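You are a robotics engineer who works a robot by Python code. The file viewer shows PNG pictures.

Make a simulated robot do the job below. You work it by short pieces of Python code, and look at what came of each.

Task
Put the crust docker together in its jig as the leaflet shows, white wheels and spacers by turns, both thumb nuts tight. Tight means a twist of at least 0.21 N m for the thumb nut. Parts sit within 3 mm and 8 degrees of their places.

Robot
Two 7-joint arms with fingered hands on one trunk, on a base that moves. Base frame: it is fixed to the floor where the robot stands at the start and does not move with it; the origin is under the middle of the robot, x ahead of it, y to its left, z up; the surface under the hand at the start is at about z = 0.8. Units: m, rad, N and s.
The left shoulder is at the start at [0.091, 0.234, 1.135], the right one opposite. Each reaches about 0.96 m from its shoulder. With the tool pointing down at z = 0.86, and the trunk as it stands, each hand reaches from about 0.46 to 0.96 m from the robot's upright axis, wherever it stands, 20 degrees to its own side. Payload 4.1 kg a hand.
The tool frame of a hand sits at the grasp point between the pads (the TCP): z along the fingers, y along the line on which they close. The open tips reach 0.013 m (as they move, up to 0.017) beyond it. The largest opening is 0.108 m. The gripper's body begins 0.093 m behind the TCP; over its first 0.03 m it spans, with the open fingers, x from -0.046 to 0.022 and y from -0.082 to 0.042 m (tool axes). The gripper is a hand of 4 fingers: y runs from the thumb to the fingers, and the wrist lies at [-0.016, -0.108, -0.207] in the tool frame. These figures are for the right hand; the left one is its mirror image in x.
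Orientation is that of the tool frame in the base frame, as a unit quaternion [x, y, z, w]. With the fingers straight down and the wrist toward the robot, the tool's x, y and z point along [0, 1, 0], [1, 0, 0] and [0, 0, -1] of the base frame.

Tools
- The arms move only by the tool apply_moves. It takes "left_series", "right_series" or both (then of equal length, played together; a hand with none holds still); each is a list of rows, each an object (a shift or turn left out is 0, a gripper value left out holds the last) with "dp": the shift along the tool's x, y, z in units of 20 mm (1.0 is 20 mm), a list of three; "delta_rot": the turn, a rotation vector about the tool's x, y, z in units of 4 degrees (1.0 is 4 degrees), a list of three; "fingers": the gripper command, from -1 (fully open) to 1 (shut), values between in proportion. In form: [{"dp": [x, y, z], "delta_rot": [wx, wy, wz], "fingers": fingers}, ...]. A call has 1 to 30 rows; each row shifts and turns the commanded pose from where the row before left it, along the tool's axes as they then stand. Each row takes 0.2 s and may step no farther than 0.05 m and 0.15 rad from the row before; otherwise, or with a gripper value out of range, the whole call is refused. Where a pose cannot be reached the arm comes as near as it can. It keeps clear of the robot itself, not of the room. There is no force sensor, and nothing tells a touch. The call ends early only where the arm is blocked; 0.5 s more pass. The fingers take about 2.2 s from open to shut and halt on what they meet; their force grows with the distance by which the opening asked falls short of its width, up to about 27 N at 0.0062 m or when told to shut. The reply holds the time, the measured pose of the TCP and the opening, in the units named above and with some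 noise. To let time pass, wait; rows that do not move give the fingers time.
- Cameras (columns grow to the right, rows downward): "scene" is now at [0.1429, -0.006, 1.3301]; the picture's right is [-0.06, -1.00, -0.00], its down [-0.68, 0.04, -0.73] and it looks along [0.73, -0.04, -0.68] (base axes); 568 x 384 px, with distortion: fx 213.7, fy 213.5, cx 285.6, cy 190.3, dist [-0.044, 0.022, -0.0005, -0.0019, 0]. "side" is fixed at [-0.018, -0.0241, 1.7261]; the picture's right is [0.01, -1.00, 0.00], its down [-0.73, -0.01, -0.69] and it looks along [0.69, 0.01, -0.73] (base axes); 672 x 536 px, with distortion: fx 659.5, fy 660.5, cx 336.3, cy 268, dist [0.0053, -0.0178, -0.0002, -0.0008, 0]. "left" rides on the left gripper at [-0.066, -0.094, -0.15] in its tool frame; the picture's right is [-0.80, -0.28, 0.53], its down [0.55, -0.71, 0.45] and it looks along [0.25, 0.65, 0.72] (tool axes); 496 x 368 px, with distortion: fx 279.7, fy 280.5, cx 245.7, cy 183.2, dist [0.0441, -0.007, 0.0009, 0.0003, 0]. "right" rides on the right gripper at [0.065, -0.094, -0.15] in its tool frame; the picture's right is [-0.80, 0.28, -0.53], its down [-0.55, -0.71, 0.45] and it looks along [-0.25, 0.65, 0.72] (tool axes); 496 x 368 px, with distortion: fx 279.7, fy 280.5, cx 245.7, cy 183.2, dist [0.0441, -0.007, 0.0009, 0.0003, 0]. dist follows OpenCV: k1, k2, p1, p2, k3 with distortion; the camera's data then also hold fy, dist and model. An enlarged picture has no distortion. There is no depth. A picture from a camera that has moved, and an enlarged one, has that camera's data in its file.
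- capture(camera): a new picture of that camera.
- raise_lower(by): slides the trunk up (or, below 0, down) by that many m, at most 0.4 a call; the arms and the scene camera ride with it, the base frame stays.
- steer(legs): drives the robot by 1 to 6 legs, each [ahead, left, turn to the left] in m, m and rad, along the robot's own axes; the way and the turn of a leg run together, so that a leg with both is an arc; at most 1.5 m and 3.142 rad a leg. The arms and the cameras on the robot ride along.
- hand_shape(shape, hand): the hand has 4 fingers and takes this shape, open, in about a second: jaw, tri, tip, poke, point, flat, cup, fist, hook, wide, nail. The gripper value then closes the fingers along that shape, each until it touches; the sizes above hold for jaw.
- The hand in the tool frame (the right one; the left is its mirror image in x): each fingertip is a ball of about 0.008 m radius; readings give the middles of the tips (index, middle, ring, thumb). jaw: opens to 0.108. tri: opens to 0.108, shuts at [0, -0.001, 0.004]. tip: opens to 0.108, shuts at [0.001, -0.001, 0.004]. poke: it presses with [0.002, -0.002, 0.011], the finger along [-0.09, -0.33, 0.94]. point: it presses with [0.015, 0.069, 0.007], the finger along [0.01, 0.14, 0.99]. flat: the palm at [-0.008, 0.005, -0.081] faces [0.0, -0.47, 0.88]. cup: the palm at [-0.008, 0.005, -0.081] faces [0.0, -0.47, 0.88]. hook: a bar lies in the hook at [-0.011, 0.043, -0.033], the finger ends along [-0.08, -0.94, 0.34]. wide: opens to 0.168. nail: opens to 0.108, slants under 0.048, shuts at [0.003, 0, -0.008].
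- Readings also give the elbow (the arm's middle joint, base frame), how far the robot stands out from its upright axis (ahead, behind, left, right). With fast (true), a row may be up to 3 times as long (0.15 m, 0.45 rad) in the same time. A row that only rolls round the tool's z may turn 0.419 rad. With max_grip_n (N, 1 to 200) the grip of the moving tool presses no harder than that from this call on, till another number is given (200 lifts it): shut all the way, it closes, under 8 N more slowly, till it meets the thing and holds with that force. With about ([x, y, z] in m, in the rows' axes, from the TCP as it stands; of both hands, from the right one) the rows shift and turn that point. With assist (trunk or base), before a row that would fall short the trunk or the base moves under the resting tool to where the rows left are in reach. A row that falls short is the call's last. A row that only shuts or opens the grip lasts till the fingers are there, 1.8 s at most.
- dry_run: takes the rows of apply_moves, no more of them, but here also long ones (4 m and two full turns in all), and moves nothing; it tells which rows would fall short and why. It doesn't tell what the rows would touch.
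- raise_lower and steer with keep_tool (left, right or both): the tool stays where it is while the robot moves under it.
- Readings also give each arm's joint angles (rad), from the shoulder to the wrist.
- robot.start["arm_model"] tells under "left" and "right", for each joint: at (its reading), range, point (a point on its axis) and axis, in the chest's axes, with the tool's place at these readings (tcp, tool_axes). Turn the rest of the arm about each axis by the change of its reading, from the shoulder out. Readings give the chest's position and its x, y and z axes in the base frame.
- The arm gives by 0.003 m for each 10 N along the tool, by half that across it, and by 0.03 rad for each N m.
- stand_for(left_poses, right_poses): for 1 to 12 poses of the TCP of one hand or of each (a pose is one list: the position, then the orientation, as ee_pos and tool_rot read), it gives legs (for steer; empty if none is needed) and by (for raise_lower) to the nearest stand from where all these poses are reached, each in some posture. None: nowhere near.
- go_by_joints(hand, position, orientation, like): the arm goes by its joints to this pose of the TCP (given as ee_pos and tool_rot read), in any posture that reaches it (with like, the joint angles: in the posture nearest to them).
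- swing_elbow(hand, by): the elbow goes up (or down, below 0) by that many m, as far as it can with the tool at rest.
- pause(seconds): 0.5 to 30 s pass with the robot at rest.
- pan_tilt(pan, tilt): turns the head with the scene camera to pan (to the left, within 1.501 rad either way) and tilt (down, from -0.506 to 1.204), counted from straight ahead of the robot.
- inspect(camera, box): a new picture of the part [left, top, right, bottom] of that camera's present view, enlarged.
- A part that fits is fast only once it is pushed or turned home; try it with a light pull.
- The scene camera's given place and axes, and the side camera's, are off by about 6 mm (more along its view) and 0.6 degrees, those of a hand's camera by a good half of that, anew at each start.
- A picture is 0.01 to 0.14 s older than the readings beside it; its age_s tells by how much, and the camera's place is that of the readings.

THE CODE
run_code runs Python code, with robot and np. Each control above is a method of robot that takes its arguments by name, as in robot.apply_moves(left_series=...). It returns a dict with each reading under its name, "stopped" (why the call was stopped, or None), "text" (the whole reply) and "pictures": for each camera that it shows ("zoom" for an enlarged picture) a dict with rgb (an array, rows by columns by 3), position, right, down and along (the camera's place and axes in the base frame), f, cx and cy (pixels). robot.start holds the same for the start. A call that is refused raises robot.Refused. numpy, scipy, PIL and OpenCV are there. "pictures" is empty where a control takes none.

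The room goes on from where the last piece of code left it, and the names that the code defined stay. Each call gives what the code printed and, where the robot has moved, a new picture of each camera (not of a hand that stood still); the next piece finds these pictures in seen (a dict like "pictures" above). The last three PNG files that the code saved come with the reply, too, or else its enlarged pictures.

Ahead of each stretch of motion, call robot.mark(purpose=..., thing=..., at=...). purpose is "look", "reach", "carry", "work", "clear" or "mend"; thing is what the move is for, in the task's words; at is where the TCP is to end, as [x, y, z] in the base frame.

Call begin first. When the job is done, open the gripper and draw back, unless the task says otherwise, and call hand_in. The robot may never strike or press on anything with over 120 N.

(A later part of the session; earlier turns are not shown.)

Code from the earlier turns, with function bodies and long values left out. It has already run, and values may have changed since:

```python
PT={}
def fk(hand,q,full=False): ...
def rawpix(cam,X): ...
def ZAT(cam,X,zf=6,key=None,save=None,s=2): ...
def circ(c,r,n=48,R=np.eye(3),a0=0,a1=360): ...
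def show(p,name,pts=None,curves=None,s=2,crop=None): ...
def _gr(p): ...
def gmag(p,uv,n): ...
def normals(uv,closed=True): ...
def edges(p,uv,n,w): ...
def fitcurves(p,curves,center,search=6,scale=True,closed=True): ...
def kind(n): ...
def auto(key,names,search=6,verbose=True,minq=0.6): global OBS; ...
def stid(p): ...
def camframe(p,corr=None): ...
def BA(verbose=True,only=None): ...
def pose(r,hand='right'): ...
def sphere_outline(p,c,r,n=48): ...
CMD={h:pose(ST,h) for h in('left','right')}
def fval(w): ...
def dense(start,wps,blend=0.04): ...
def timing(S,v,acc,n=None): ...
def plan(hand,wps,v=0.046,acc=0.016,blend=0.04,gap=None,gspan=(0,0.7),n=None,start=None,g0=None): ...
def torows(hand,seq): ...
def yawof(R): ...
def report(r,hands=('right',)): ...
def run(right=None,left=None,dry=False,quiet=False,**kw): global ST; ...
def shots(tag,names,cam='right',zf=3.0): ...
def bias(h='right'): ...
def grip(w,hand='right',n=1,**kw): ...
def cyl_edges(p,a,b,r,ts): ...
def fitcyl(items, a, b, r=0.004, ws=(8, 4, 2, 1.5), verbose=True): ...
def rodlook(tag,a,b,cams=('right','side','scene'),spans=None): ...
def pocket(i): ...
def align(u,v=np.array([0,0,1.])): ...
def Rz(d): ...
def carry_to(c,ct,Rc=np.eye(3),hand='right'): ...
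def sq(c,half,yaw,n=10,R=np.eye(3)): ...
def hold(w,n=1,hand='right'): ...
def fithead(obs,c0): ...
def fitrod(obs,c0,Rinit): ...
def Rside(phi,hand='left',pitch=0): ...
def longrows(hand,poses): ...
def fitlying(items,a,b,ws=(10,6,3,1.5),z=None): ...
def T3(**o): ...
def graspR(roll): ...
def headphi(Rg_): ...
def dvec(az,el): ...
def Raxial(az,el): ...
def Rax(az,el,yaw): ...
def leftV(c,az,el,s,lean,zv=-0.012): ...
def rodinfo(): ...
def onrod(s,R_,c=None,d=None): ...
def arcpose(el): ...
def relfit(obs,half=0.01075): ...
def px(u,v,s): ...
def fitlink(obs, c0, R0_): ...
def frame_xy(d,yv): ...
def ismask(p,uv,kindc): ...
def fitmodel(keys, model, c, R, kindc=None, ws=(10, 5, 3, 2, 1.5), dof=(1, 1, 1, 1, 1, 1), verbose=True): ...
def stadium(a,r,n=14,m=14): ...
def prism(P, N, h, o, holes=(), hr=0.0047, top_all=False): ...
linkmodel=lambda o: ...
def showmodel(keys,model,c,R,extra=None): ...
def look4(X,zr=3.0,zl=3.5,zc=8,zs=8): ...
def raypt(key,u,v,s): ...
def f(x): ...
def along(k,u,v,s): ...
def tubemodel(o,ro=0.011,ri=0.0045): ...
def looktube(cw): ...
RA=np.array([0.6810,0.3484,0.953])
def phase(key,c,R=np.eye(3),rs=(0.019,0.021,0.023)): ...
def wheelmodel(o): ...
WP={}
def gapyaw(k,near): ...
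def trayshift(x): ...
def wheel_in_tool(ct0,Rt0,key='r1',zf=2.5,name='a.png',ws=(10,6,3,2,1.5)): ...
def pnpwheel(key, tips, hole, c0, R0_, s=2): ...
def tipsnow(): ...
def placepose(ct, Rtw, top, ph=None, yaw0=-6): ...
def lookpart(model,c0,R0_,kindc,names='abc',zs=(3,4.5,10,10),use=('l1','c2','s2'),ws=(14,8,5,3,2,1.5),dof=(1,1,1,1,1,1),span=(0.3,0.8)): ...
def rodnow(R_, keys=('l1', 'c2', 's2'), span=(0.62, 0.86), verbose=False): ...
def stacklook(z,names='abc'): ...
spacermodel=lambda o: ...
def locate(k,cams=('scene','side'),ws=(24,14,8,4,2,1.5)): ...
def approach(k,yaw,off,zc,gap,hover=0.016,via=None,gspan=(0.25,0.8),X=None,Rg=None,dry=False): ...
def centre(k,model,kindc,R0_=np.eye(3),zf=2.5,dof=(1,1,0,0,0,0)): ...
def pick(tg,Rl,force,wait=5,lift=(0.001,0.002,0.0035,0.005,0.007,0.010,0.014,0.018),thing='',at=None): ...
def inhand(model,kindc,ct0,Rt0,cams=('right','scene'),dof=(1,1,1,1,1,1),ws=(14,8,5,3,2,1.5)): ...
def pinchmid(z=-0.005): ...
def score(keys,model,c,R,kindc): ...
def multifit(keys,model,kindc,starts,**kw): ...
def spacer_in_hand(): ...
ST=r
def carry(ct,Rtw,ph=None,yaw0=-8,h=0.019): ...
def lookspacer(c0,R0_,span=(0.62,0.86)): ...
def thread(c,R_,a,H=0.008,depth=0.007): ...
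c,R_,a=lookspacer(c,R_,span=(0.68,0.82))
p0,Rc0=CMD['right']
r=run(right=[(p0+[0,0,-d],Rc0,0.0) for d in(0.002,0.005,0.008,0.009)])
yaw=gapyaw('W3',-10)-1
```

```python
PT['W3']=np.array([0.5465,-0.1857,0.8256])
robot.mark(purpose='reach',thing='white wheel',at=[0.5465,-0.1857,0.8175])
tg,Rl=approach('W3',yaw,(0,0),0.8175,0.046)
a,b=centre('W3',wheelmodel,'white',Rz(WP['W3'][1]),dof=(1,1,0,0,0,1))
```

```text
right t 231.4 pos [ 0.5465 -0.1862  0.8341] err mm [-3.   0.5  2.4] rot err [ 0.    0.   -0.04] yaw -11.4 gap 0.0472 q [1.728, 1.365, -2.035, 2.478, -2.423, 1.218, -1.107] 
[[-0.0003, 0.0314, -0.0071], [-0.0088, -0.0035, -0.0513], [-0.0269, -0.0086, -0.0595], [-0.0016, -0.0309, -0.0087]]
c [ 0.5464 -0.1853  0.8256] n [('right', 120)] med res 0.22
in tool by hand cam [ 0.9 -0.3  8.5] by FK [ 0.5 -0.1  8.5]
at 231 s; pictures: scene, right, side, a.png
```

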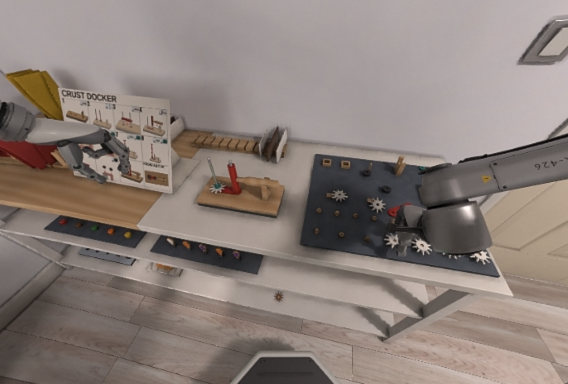

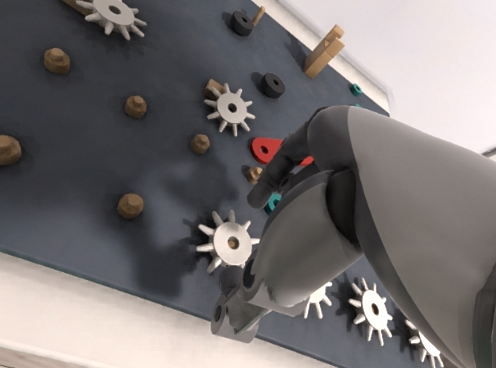

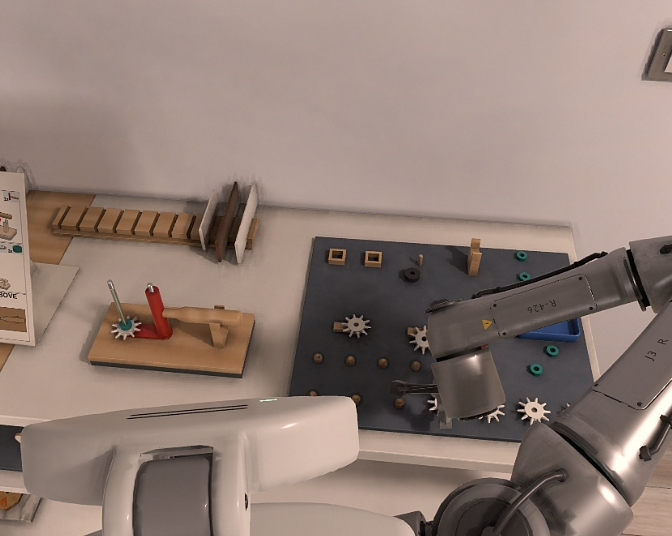

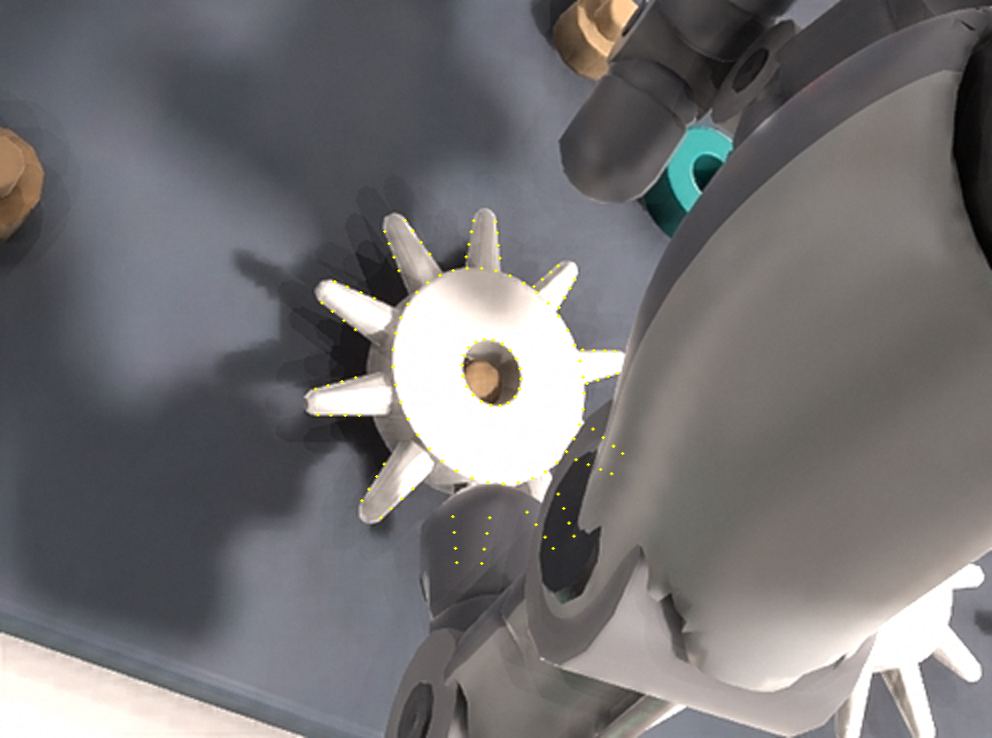

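```python
def pickwheel(tg,Rl,zmeas,force=8,wait=2,lift=(0.001,0.0025,0.0045,0.007,0.010,0.014,0.018)):
    r=run(right=plan('right',[(tg,Rl)],v=0.006,acc=0.004)); print(r['right_fingertips'])
    z=r['right_ee_pos'][2]
    if abs(z-zmeas)>0.0016: print('height off',z); return None
    r=grip(0.0,n=wait,max_grip_n=force)
    robot.mark(purpose='carry',thing='white wheel',at=[float(RA[0]),float(RA[1]),0.93])
    p0,Rc0=CMD['right']
    r=run(right=[(p0+[0,0,d],Rc0,0.0) for d in lift]); print(r['right_fingertips']); return r
tg=tg+Rl@np.array([0.0008,0,0]); tg[2]=0.8153
r=pickwheel(tg,Rl,0.8175)
ct0=np.array([-0.001,-0.005,-0.005]); Rt0=Rl.T@Rz(WP['W3'][1])
ct,Rtw=wheel_in_tool(ct0,Rt0)
ZAT('scene',[pose(ST)[0]],10,'c2','b.png')
```

```text
right t 233.3 pos [ 0.5471 -0.1837  0.8171] err mm [-2.6  2.2  1.8] rot err [ 0.    0.   -0.04] yaw -11.4 gap 0.0472 q [1.679, 1.33, -2.03, 2.466, -2.468, 1.23, -1.07] 
[[-0.0003, 0.0314, -0.0071], [-0.0088, -0.0035, -0.0513], [-0.0269, -0.0086, -0.0595], [-0.0016, -0.0309, -0.0087]]
right t 234.4 pos [ 0.5471 -0.1846  0.8185] err mm [-2.6  1.3  3.2] rot err [ 0.    0.   -0.04] yaw -11.4 gap 0.0291 q [1.681, 1.332, -2.032, 2.468, -2.466, 1.229, -1.072] 
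[[0.0005, 0.0229, -0.0062], [-0.0088, -0.0035, -0.0513], [-0.0269, -0.0086, -0.0595], [-0.001, -0.0273, -0.0078]]
right t 236.3 pos [ 0.5471 -0.1832  0.8366] err mm [-2.6  2.7  3.3] rot err [ 0.    0.   -0.04] yaw -11.4 gap 0.0131 q [1.726, 1.363, -2.021, 2.482, -2.414, 1.227, -1.108] 
[[0.0017, 0.0148, -0.0027], [-0.0088, -0.0035, -0.0513], [-0.0269, -0.0086, -0.0595], [-0.0017, -0.0283, -0.0065]]
c [ 0.5428 -0.1818  0.8403] n [('right', 79)] med res 0.18
wheel in tool mm [ 0.5 -4.5 -3.7] normal (x,y) deg [ 3.8 -4.2] world tilt [-3.4  4.5]
at 236 s; pictures: scene, right, side, a.png, b.png
```

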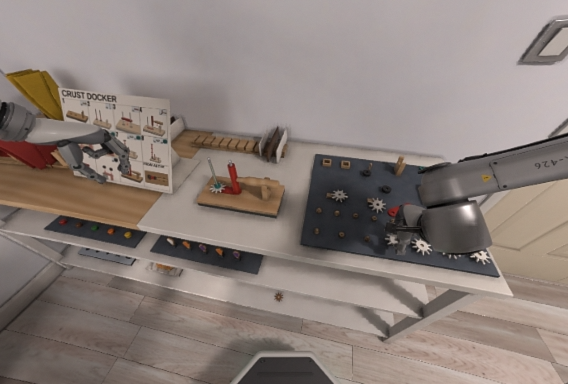

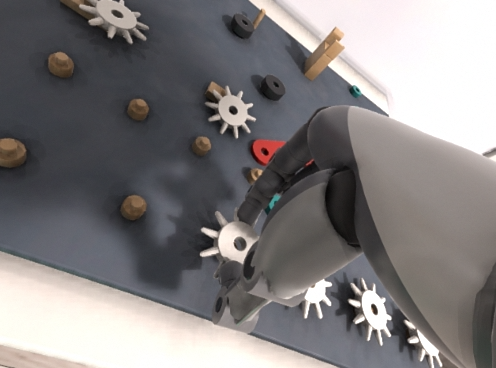

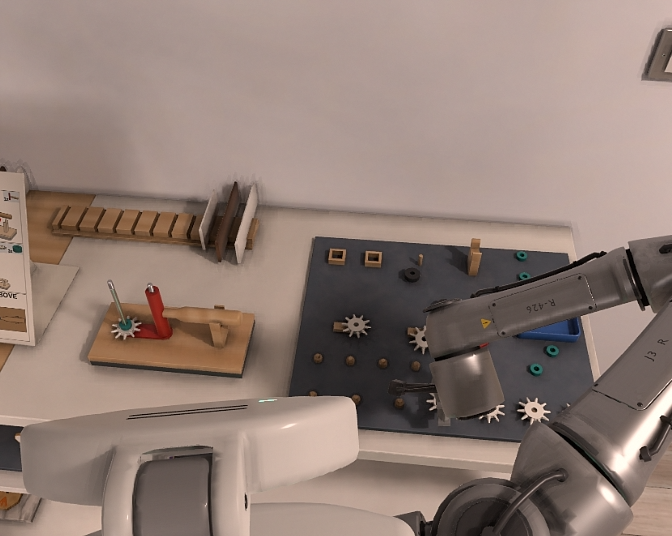

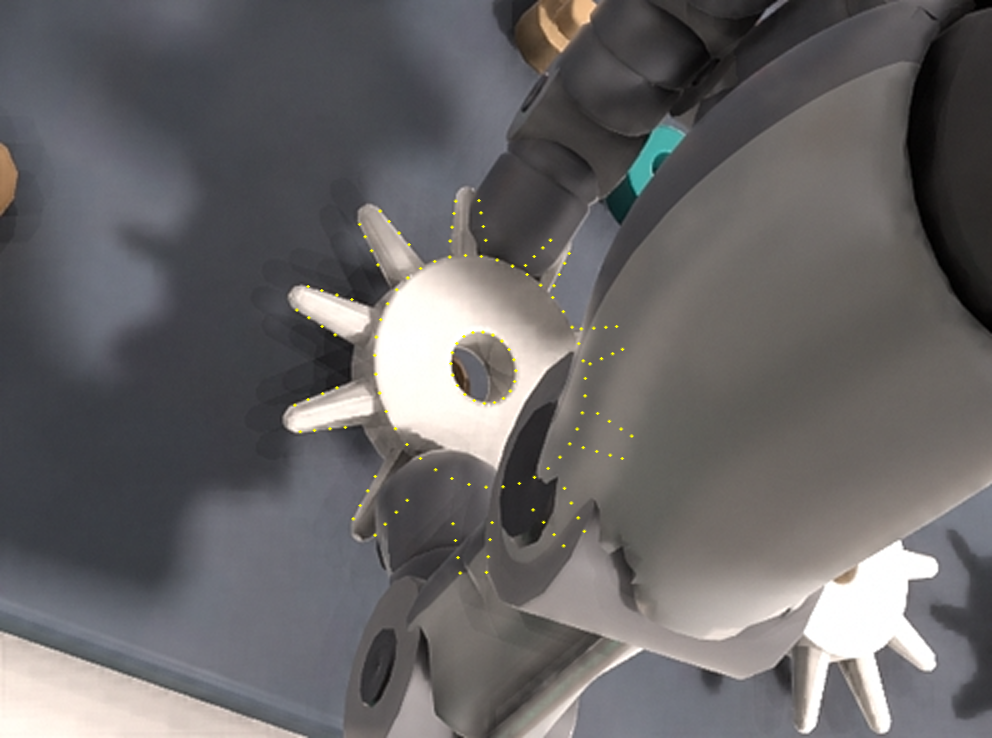

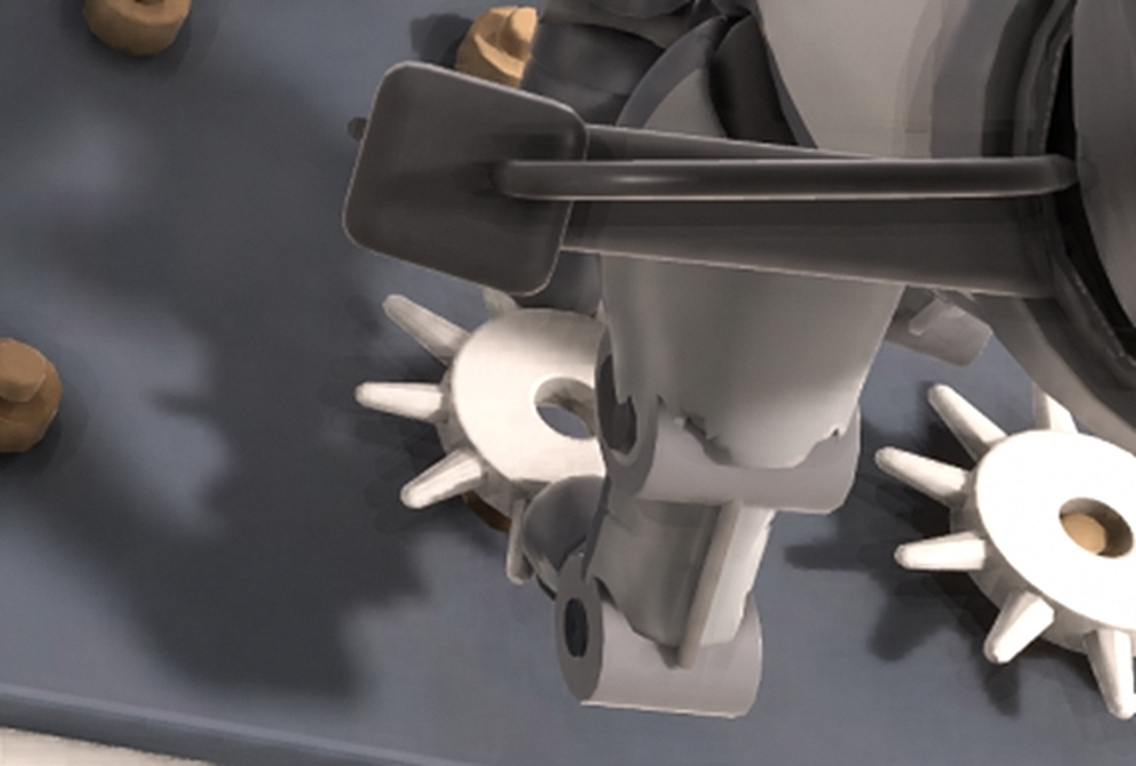

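```python
import time
time.sleep(1.5)
r=robot.capture(camera='right'); print({k:r.get(k) for k in('clock','right_fingertips','right_finger_gap')})
if 'right_fingertips' in r: ST=r
ct,Rtw=wheel_in_tool(ct,Rtw,zf=4)
ZAT('side',[pose(ST)[0]],12,'s2','b.png')
```

```text
{'clock': None, 'right_fingertips': None, 'right_finger_gap': None}
c [ 0.5431 -0.1821  0.8398] n [('right', 88)] med res 0.2
wheel in tool mm [ 0.3 -4.1 -3.2] normal (x,y) deg [ 3.9 -4.8] world tilt [-3.9  4.8]
at 236 s; pictures: a.png, b.png
```

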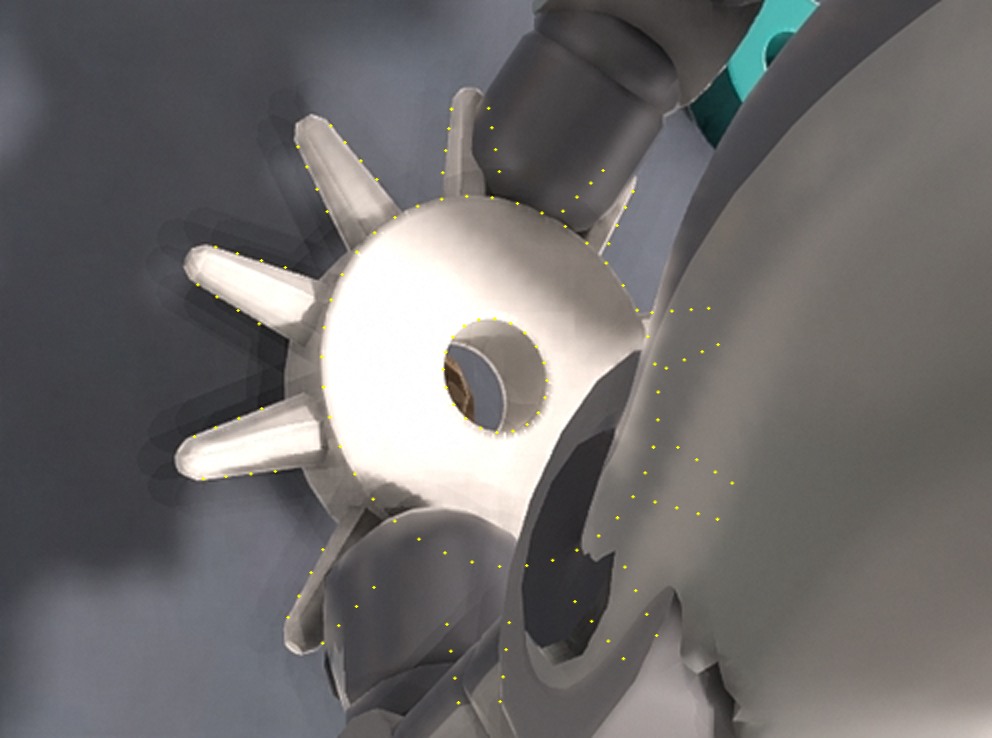

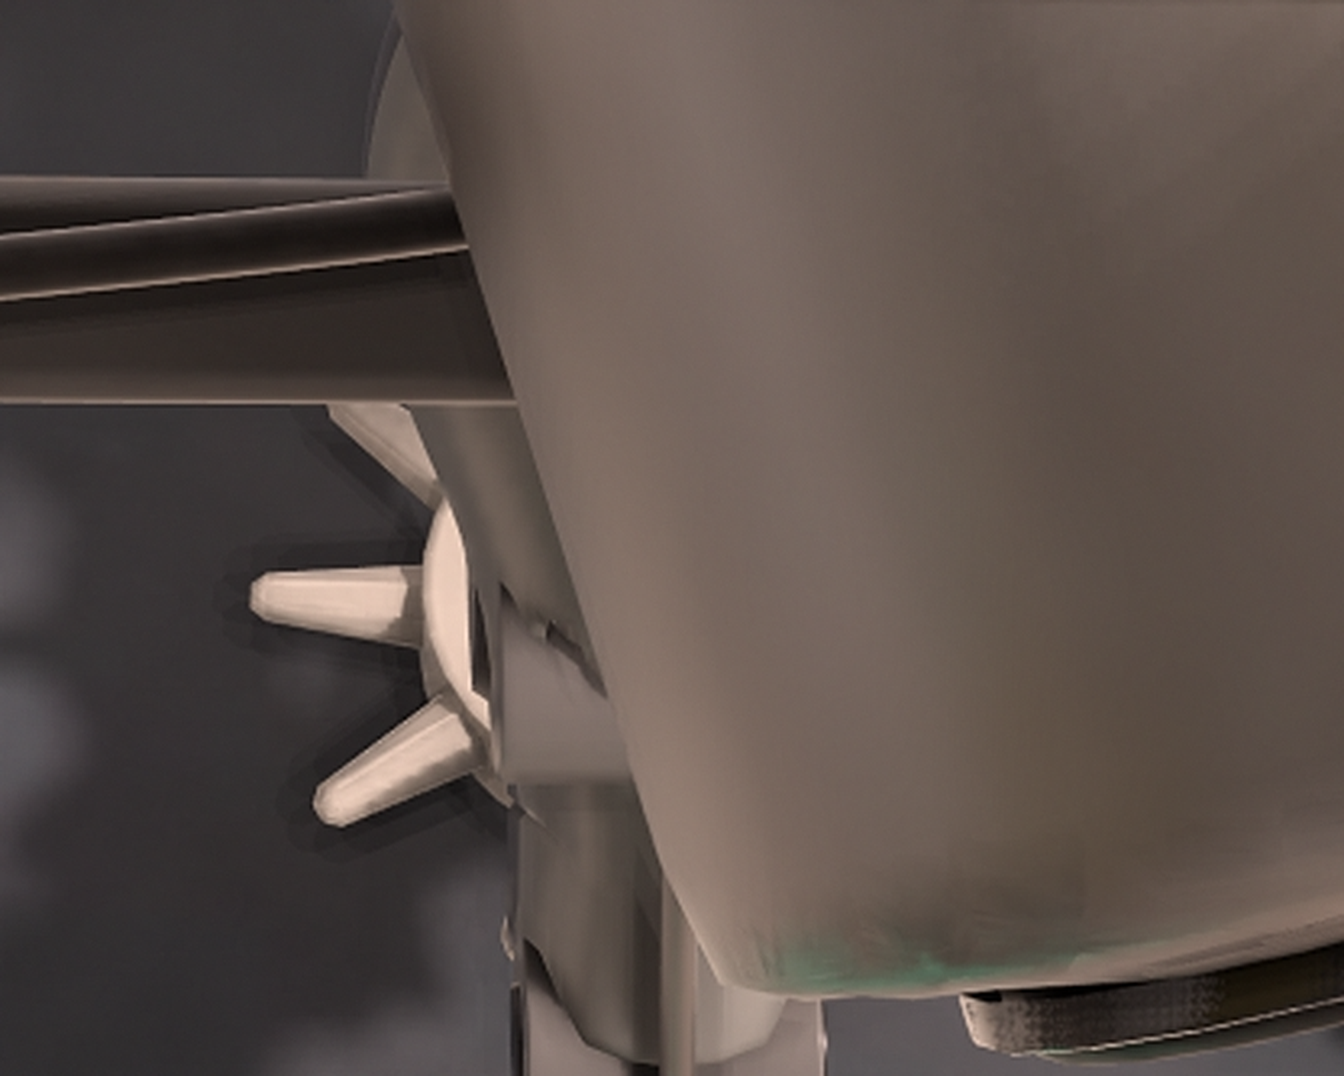

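```python
pm,Rm=carry(ct,Rtw,31,-8,0.019)
c,R_=lookpart(wheelmodel,pm+Rm@ct,Rm@Rtw,None)
a=rodnow(RA,span=(0.4,0.7)); print('rod',a,'bottom-rod',((c-0.008*R_[:,2]-a)*1000).round(1),'tilt',np.degrees(R_[:2,2]).round(1),'phase',np.degrees(np.arctan2(R_[1,0],R_[0,0]))%36)
print('in tool',(Rm.T@(c-pm)*1000).round(1))
```

```text
right t 241.2 pos [0.6844 0.3504 0.9691] err mm [-3.1  2.8  2.1] rot err [ 0.01 -0.01  0.06] yaw 7.9 gap 0.0188 q [1.948, 0.199, -1.618, 1.061, -1.621, 1.152, -1.801] 
[[0.0033, 0.0121, -0.0047], [-0.0083, -0.002, -0.0625], [-0.0272, -0.0043, -0.0712], [-0.0014, -0.0287, -0.0072]]
c [0.6787 0.3484 0.9758] n [('left', 120), ('scene', 124), ('side', 123)] med res 0.21
rod [0.6796 0.3478 0.953 ] bottom-rod [-0.6  0.6 14.8] tilt [-1.8  0.5] phase 31.691555800687254
in tool [-0.7 -6.4 -6.3]
at 241 s; pictures: scene, right, side, a.png, b.png, c.png
```

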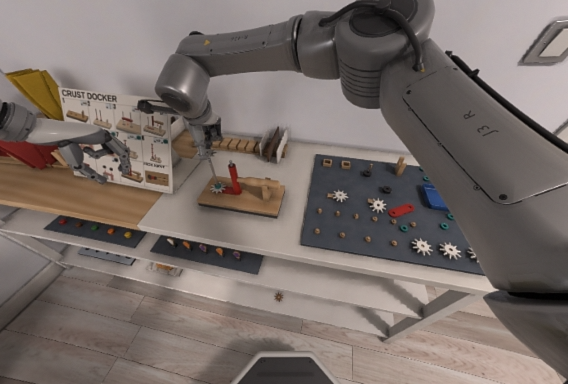

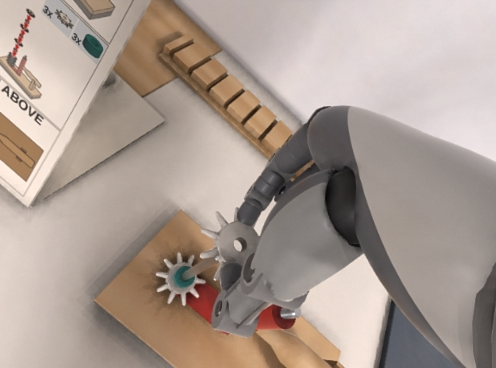

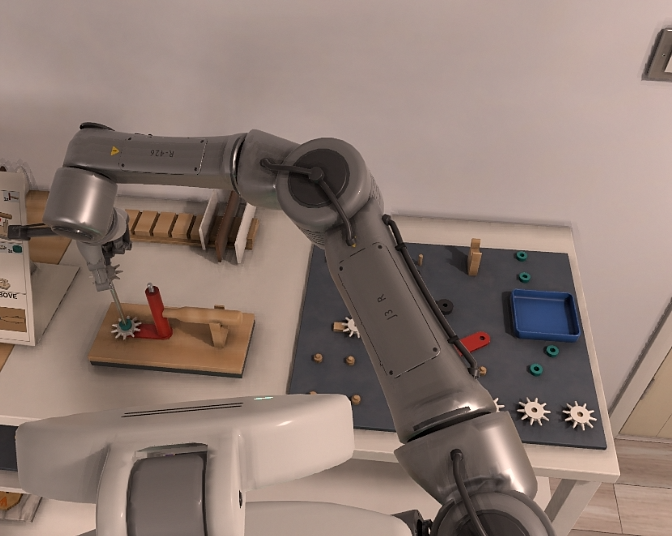

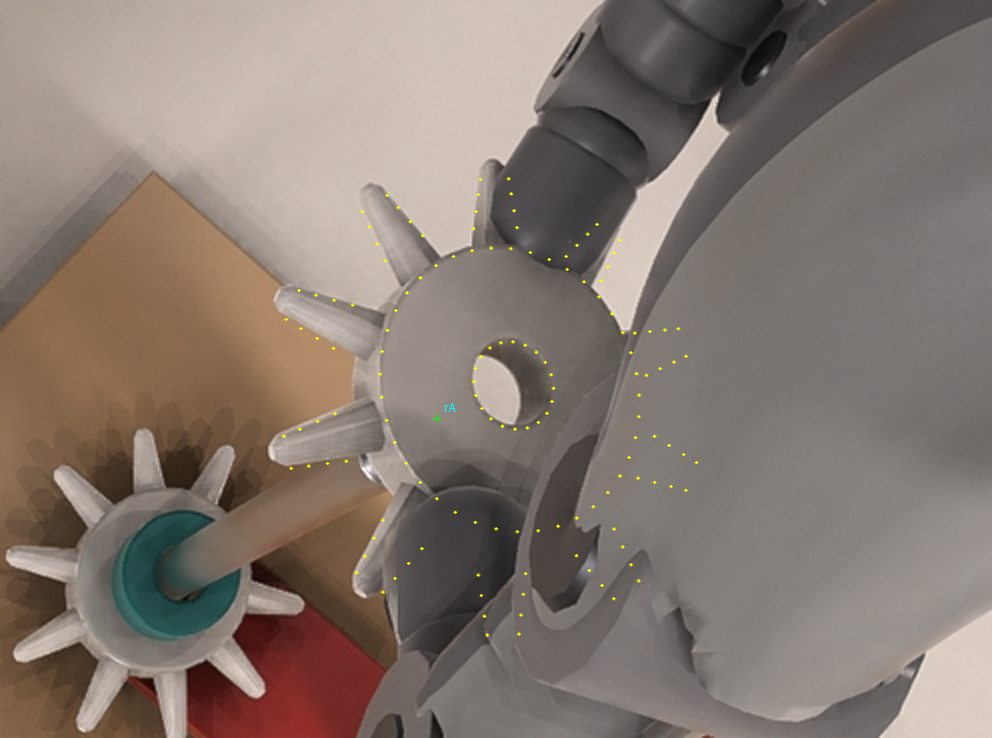

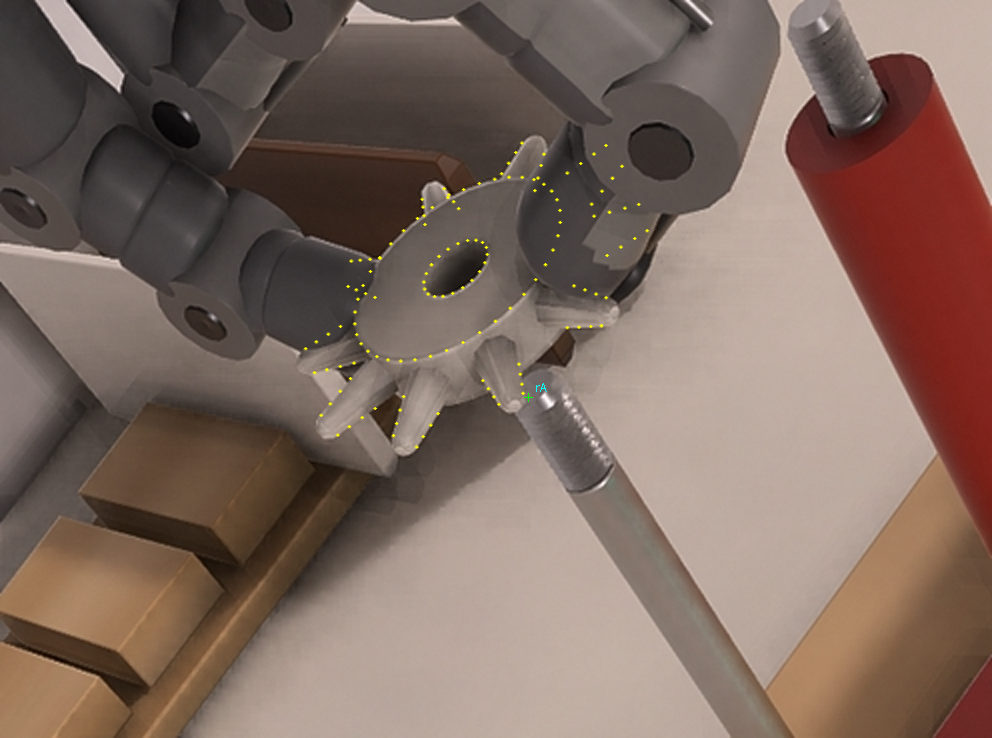

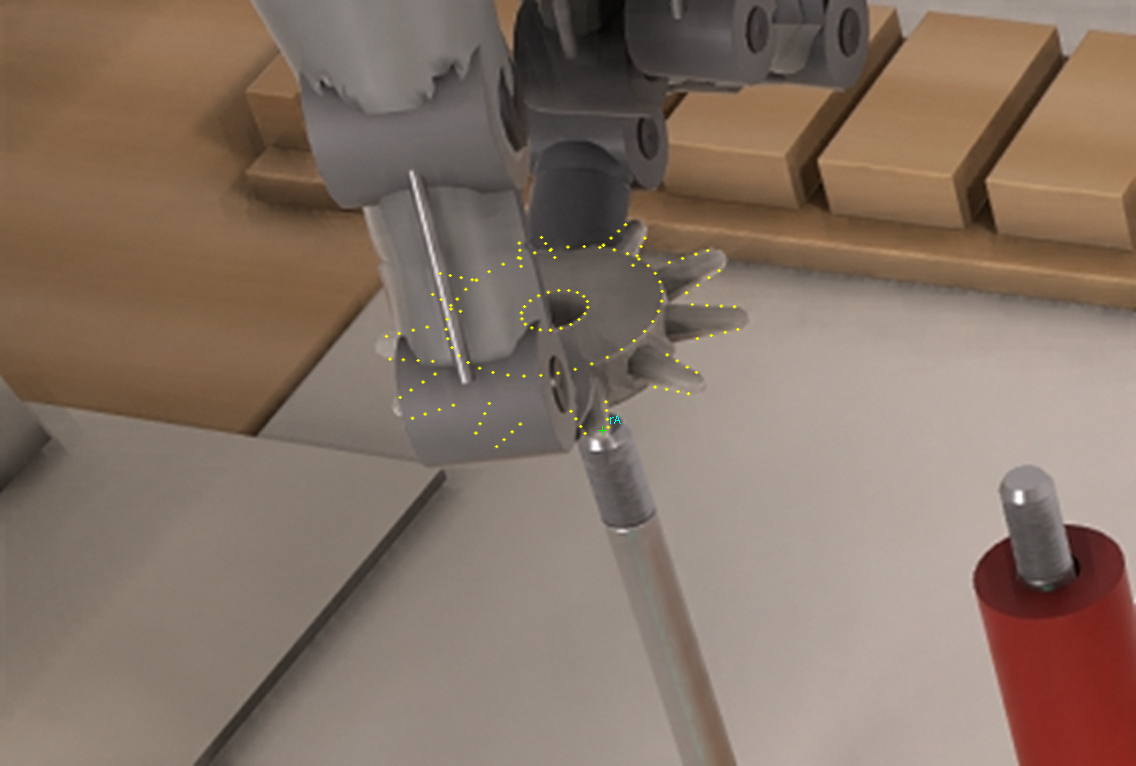

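```python
c1,R1=thread(c,R_,a)
c,R_=lookpart(wheelmodel,c1,R1,None)
a=rodnow(RA,span=(0.4,0.7)); print('rod',a,'top-rod',((c-a)*1000).round(1),'tilt',np.degrees(R_[:2,2]).round(1))
```

```text
right t 243.4 pos [0.6863 0.3478 0.9456] err mm [-1.8  0.8  0.7] rot err [-0.16 -0.   -0.15] yaw 7.7 gap 0.0188 q [1.908, 0.188, -1.621, 1.045, -1.62, 1.133, -1.812] 
[[0.0033, 0.0121, -0.0047], [-0.0083, -0.002, -0.0625], [-0.0272, -0.0043, -0.0712], [-0.0014, -0.0287, -0.0072]]
c [0.6797 0.3475 0.9541] n [('left', 126), ('scene', 122), ('side', 117)] med res 0.2
rod [0.6794 0.3477 0.953 ] top-rod [ 0.3 -0.2  1.1] tilt [ 0.3 -0.3]
at 243 s; pictures: scene, right, side, a.png, b.png, c.png
```

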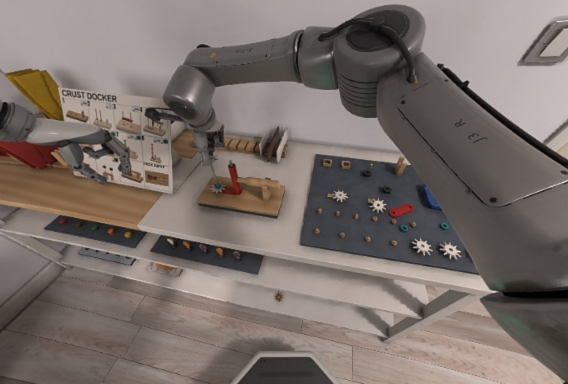

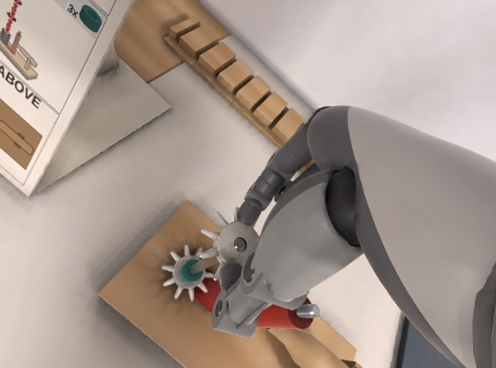

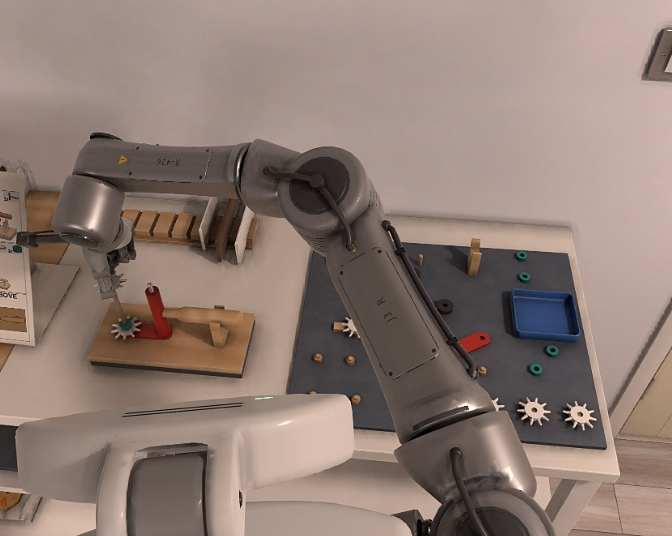

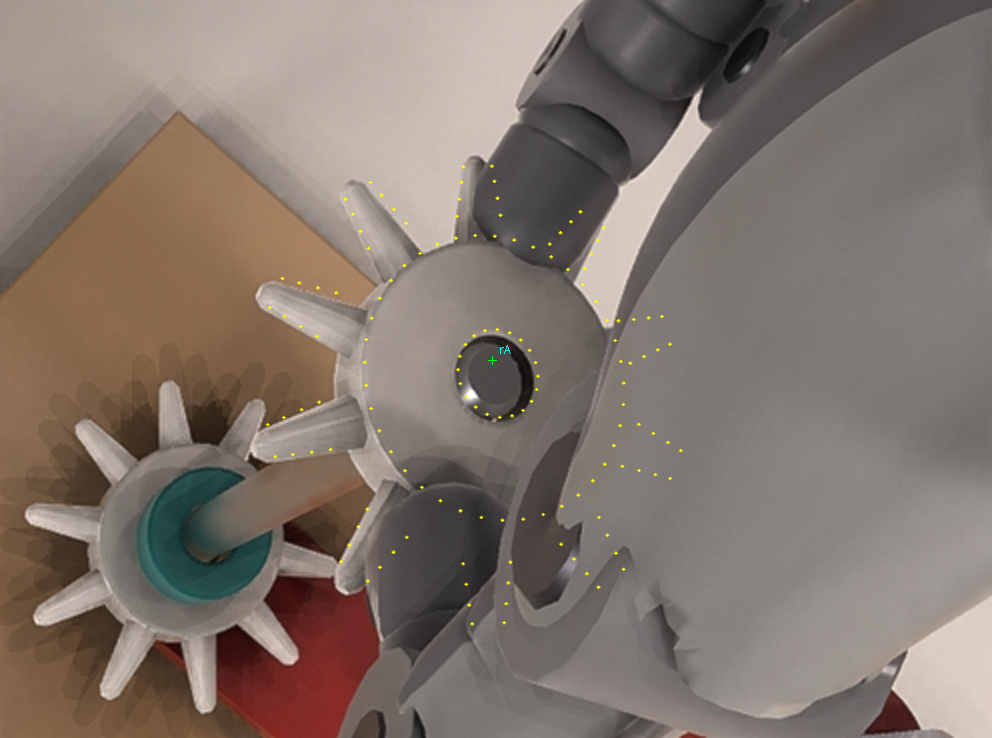

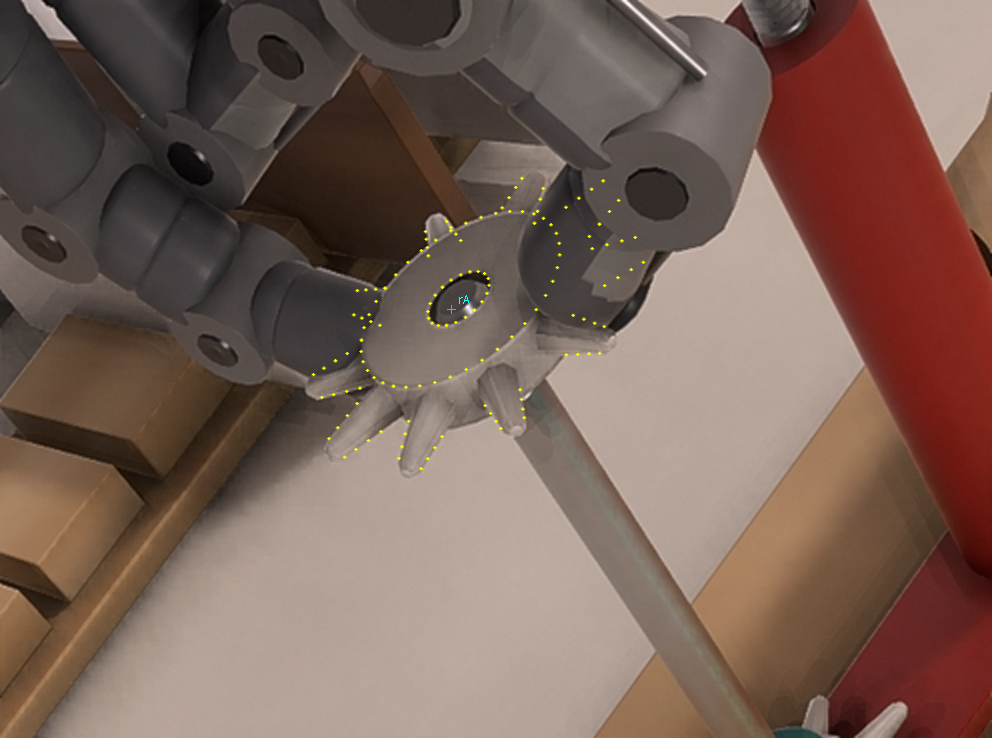

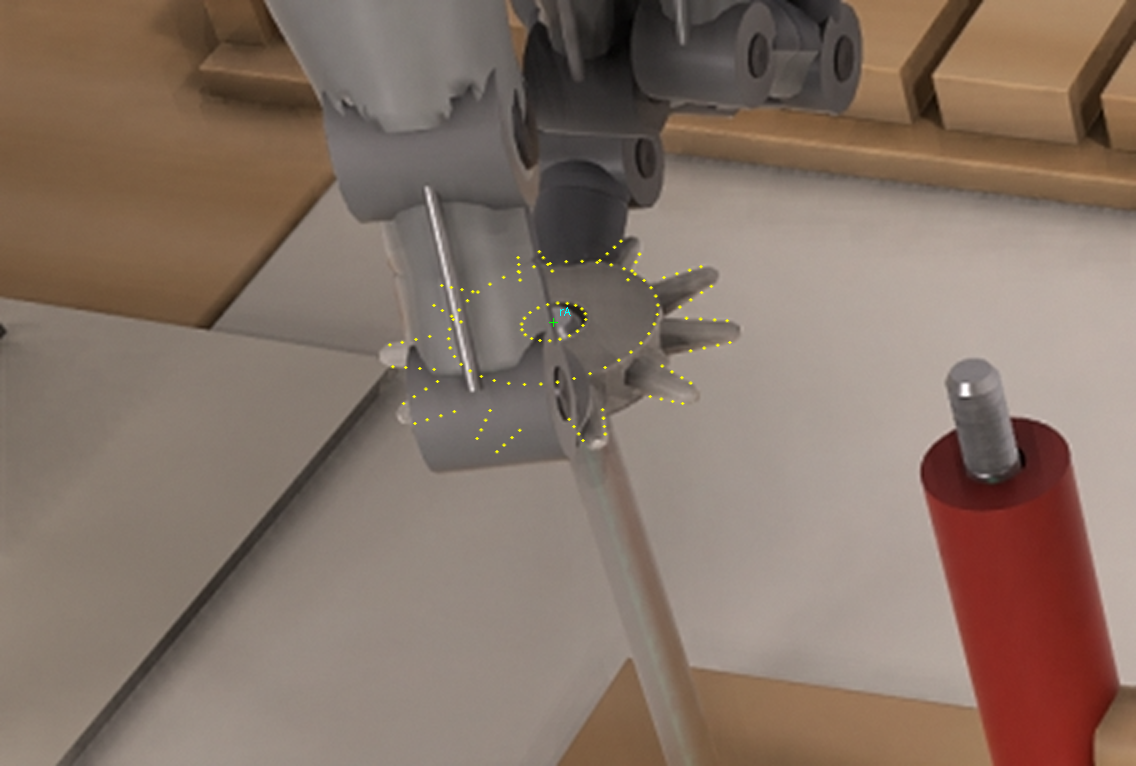

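```python
def release_wheel(z,down=(0.003,0.008,0.014,0.018,0.020),gap=0.068):
    p0,Rc0=CMD['right']
    r=run(right=[(p0+[0,0,-d],Rc0,0.0) for d in down]); print(r['right_fingertips'])
    robot.mark(purpose='clear',thing='white wheel',at=[float(x) for x in p0+[0,0,-down[-1]]])
    grip(gap)
    X=stacklook(z)
    c,R_=fitmodel(['l1','c2','s2'],wheelmodel,X+[-0.001,0,0],Rz(phase('c2',X)),None,ws=(8,5,3,2,1.5),dof=(1,1,1,0,0,1))
    print('phase',np.degrees(np.arctan2(R_[1,0],R_[0,0]))%36)
release_wheel(0.856)
```

```text
right t 244.6 pos [0.6868 0.3488 0.9268] err mm [-1.3  1.8  1.9] rot err [-0.16 -0.   -0.15] yaw 7.7 gap 0.0188 q [1.885, 0.176, -1.637, 1.047, -1.639, 1.112, -1.792] 
[[0.0033, 0.0121, -0.0047], [-0.0083, -0.002, -0.0625], [-0.0272, -0.0043, -0.0712], [-0.0014, -0.0287, -0.0072]]
right t 245.8 pos [0.6866 0.3487 0.9268] err mm [-1.5  1.7  1.9] rot err [-0.16 -0.   -0.15] yaw 7.7 gap 0.0687 q [1.887, 0.176, -1.637, 1.049, -1.639, 1.112, -1.792] 
[[0.0005, 0.0419, 0.0024], [-0.0088, -0.0038, -0.0512], [-0.0266, -0.0078, -0.06], [-0.0037, -0.0429, 0.0013]]
c [0.68   0.3481 0.856 ] n [('left', 136), ('scene', 135), ('side', 136)] med res 0.22
phase 27.10323808219711
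at 246 s; pictures: scene, right, side, a.png, b.png
```

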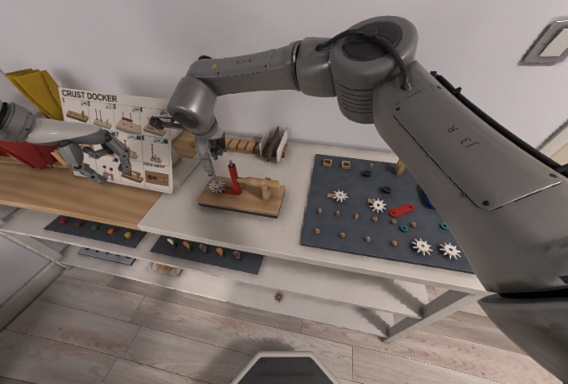

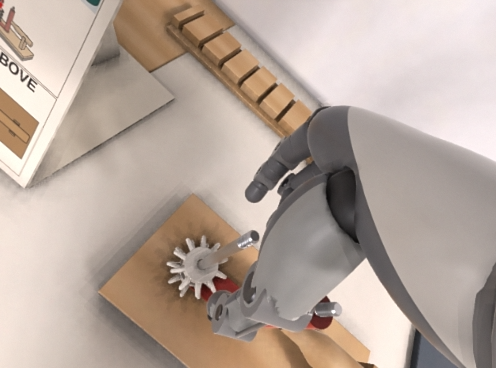

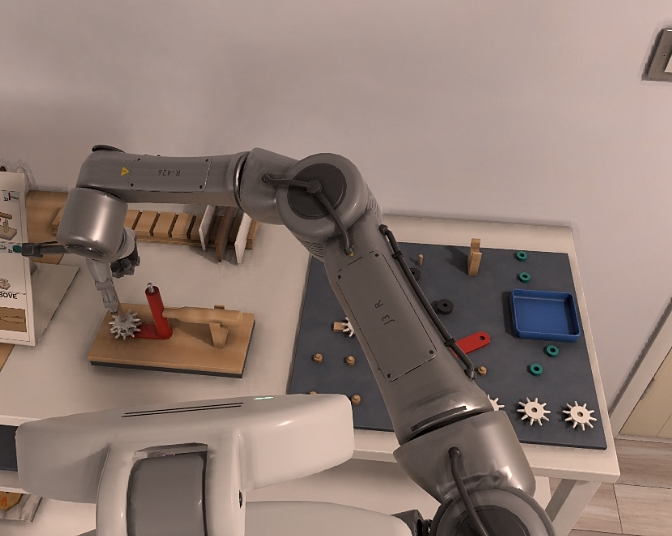

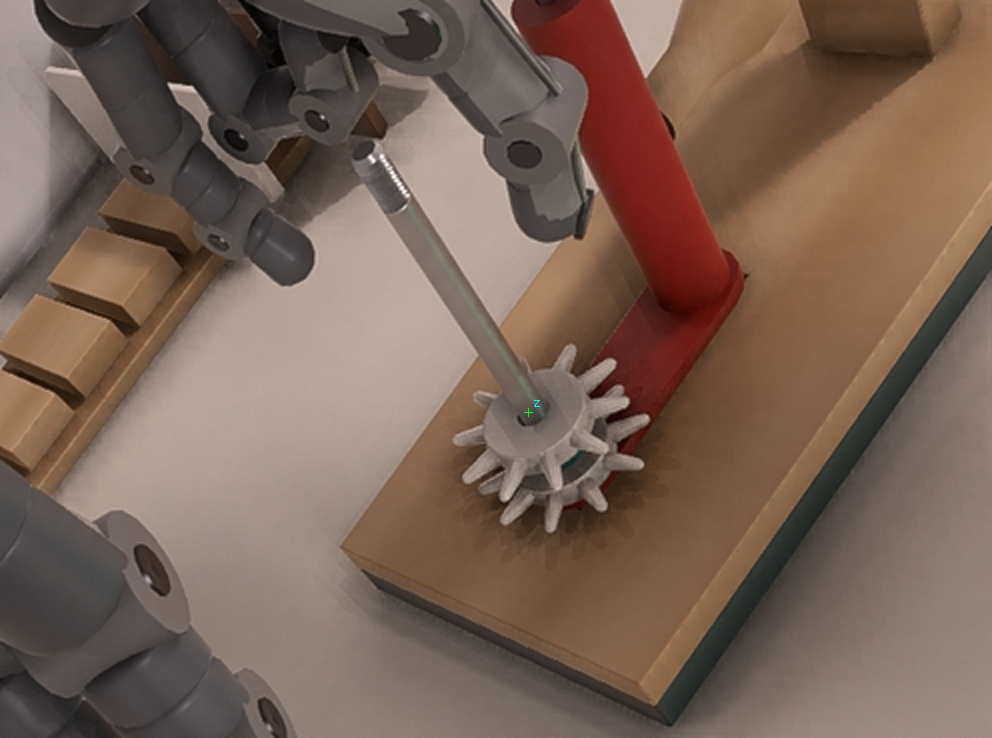

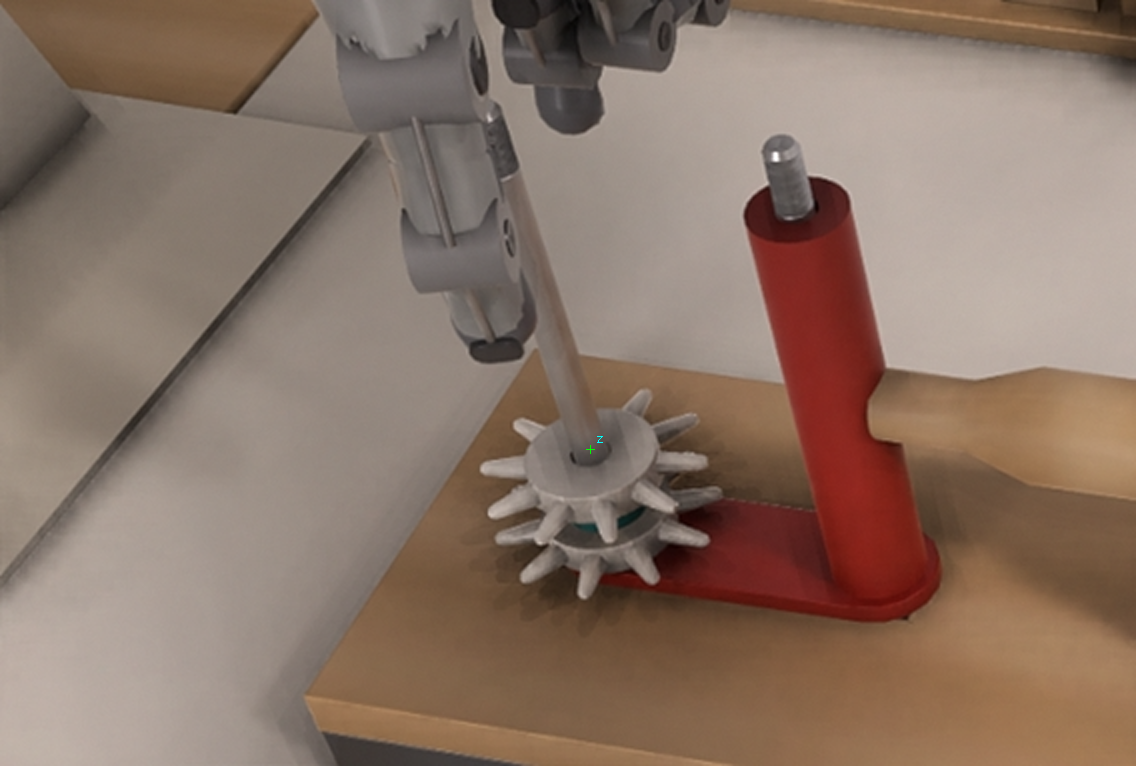

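```python
o=locate('S2',cams=('scene',)); print(PT['S2'])
PT['S2']=np.r_[o[0][0][:2],0.8178]
robot.mark(purpose='reach',thing='spacer',at=[float(PT['S2'][0]),float(PT['S2'][1]),0.809])
tg,Rl=approach('S2',-14,(0.001,0),0.8092,0.031)
a,b=centre('S2',spacermodel,'teal',zf=3.5)
```

```text
S2 sceneS2 [ 0.5991 -0.2259  0.8178] [ 0.3 -0.5 -0. ] 0.0
[ 0.5988 -0.2254  0.8178]
right t 250.7 pos [ 0.5999 -0.2268  0.8247] err mm [-1.9  1.   1.3] rot err [0.   0.   0.19] yaw -13.8 gap 0.0309 q [1.705, 1.443, -2.049, 2.297, -2.391, 1.066, -1.265] 
[[0.0, 0.0225, -0.0081], [-0.01, -0.0042, -0.0509], [-0.0263, -0.007, -0.0597], [0.0002, -0.0228, -0.0094]]
c [ 0.6    -0.2267  0.8178] n [('right', 73)] med res 0.24
in tool by hand cam [0.2 0.1 6.9] by FK [ 0.7 -1.   6.9]
at 251 s; pictures: scene, right, side, a.png
```

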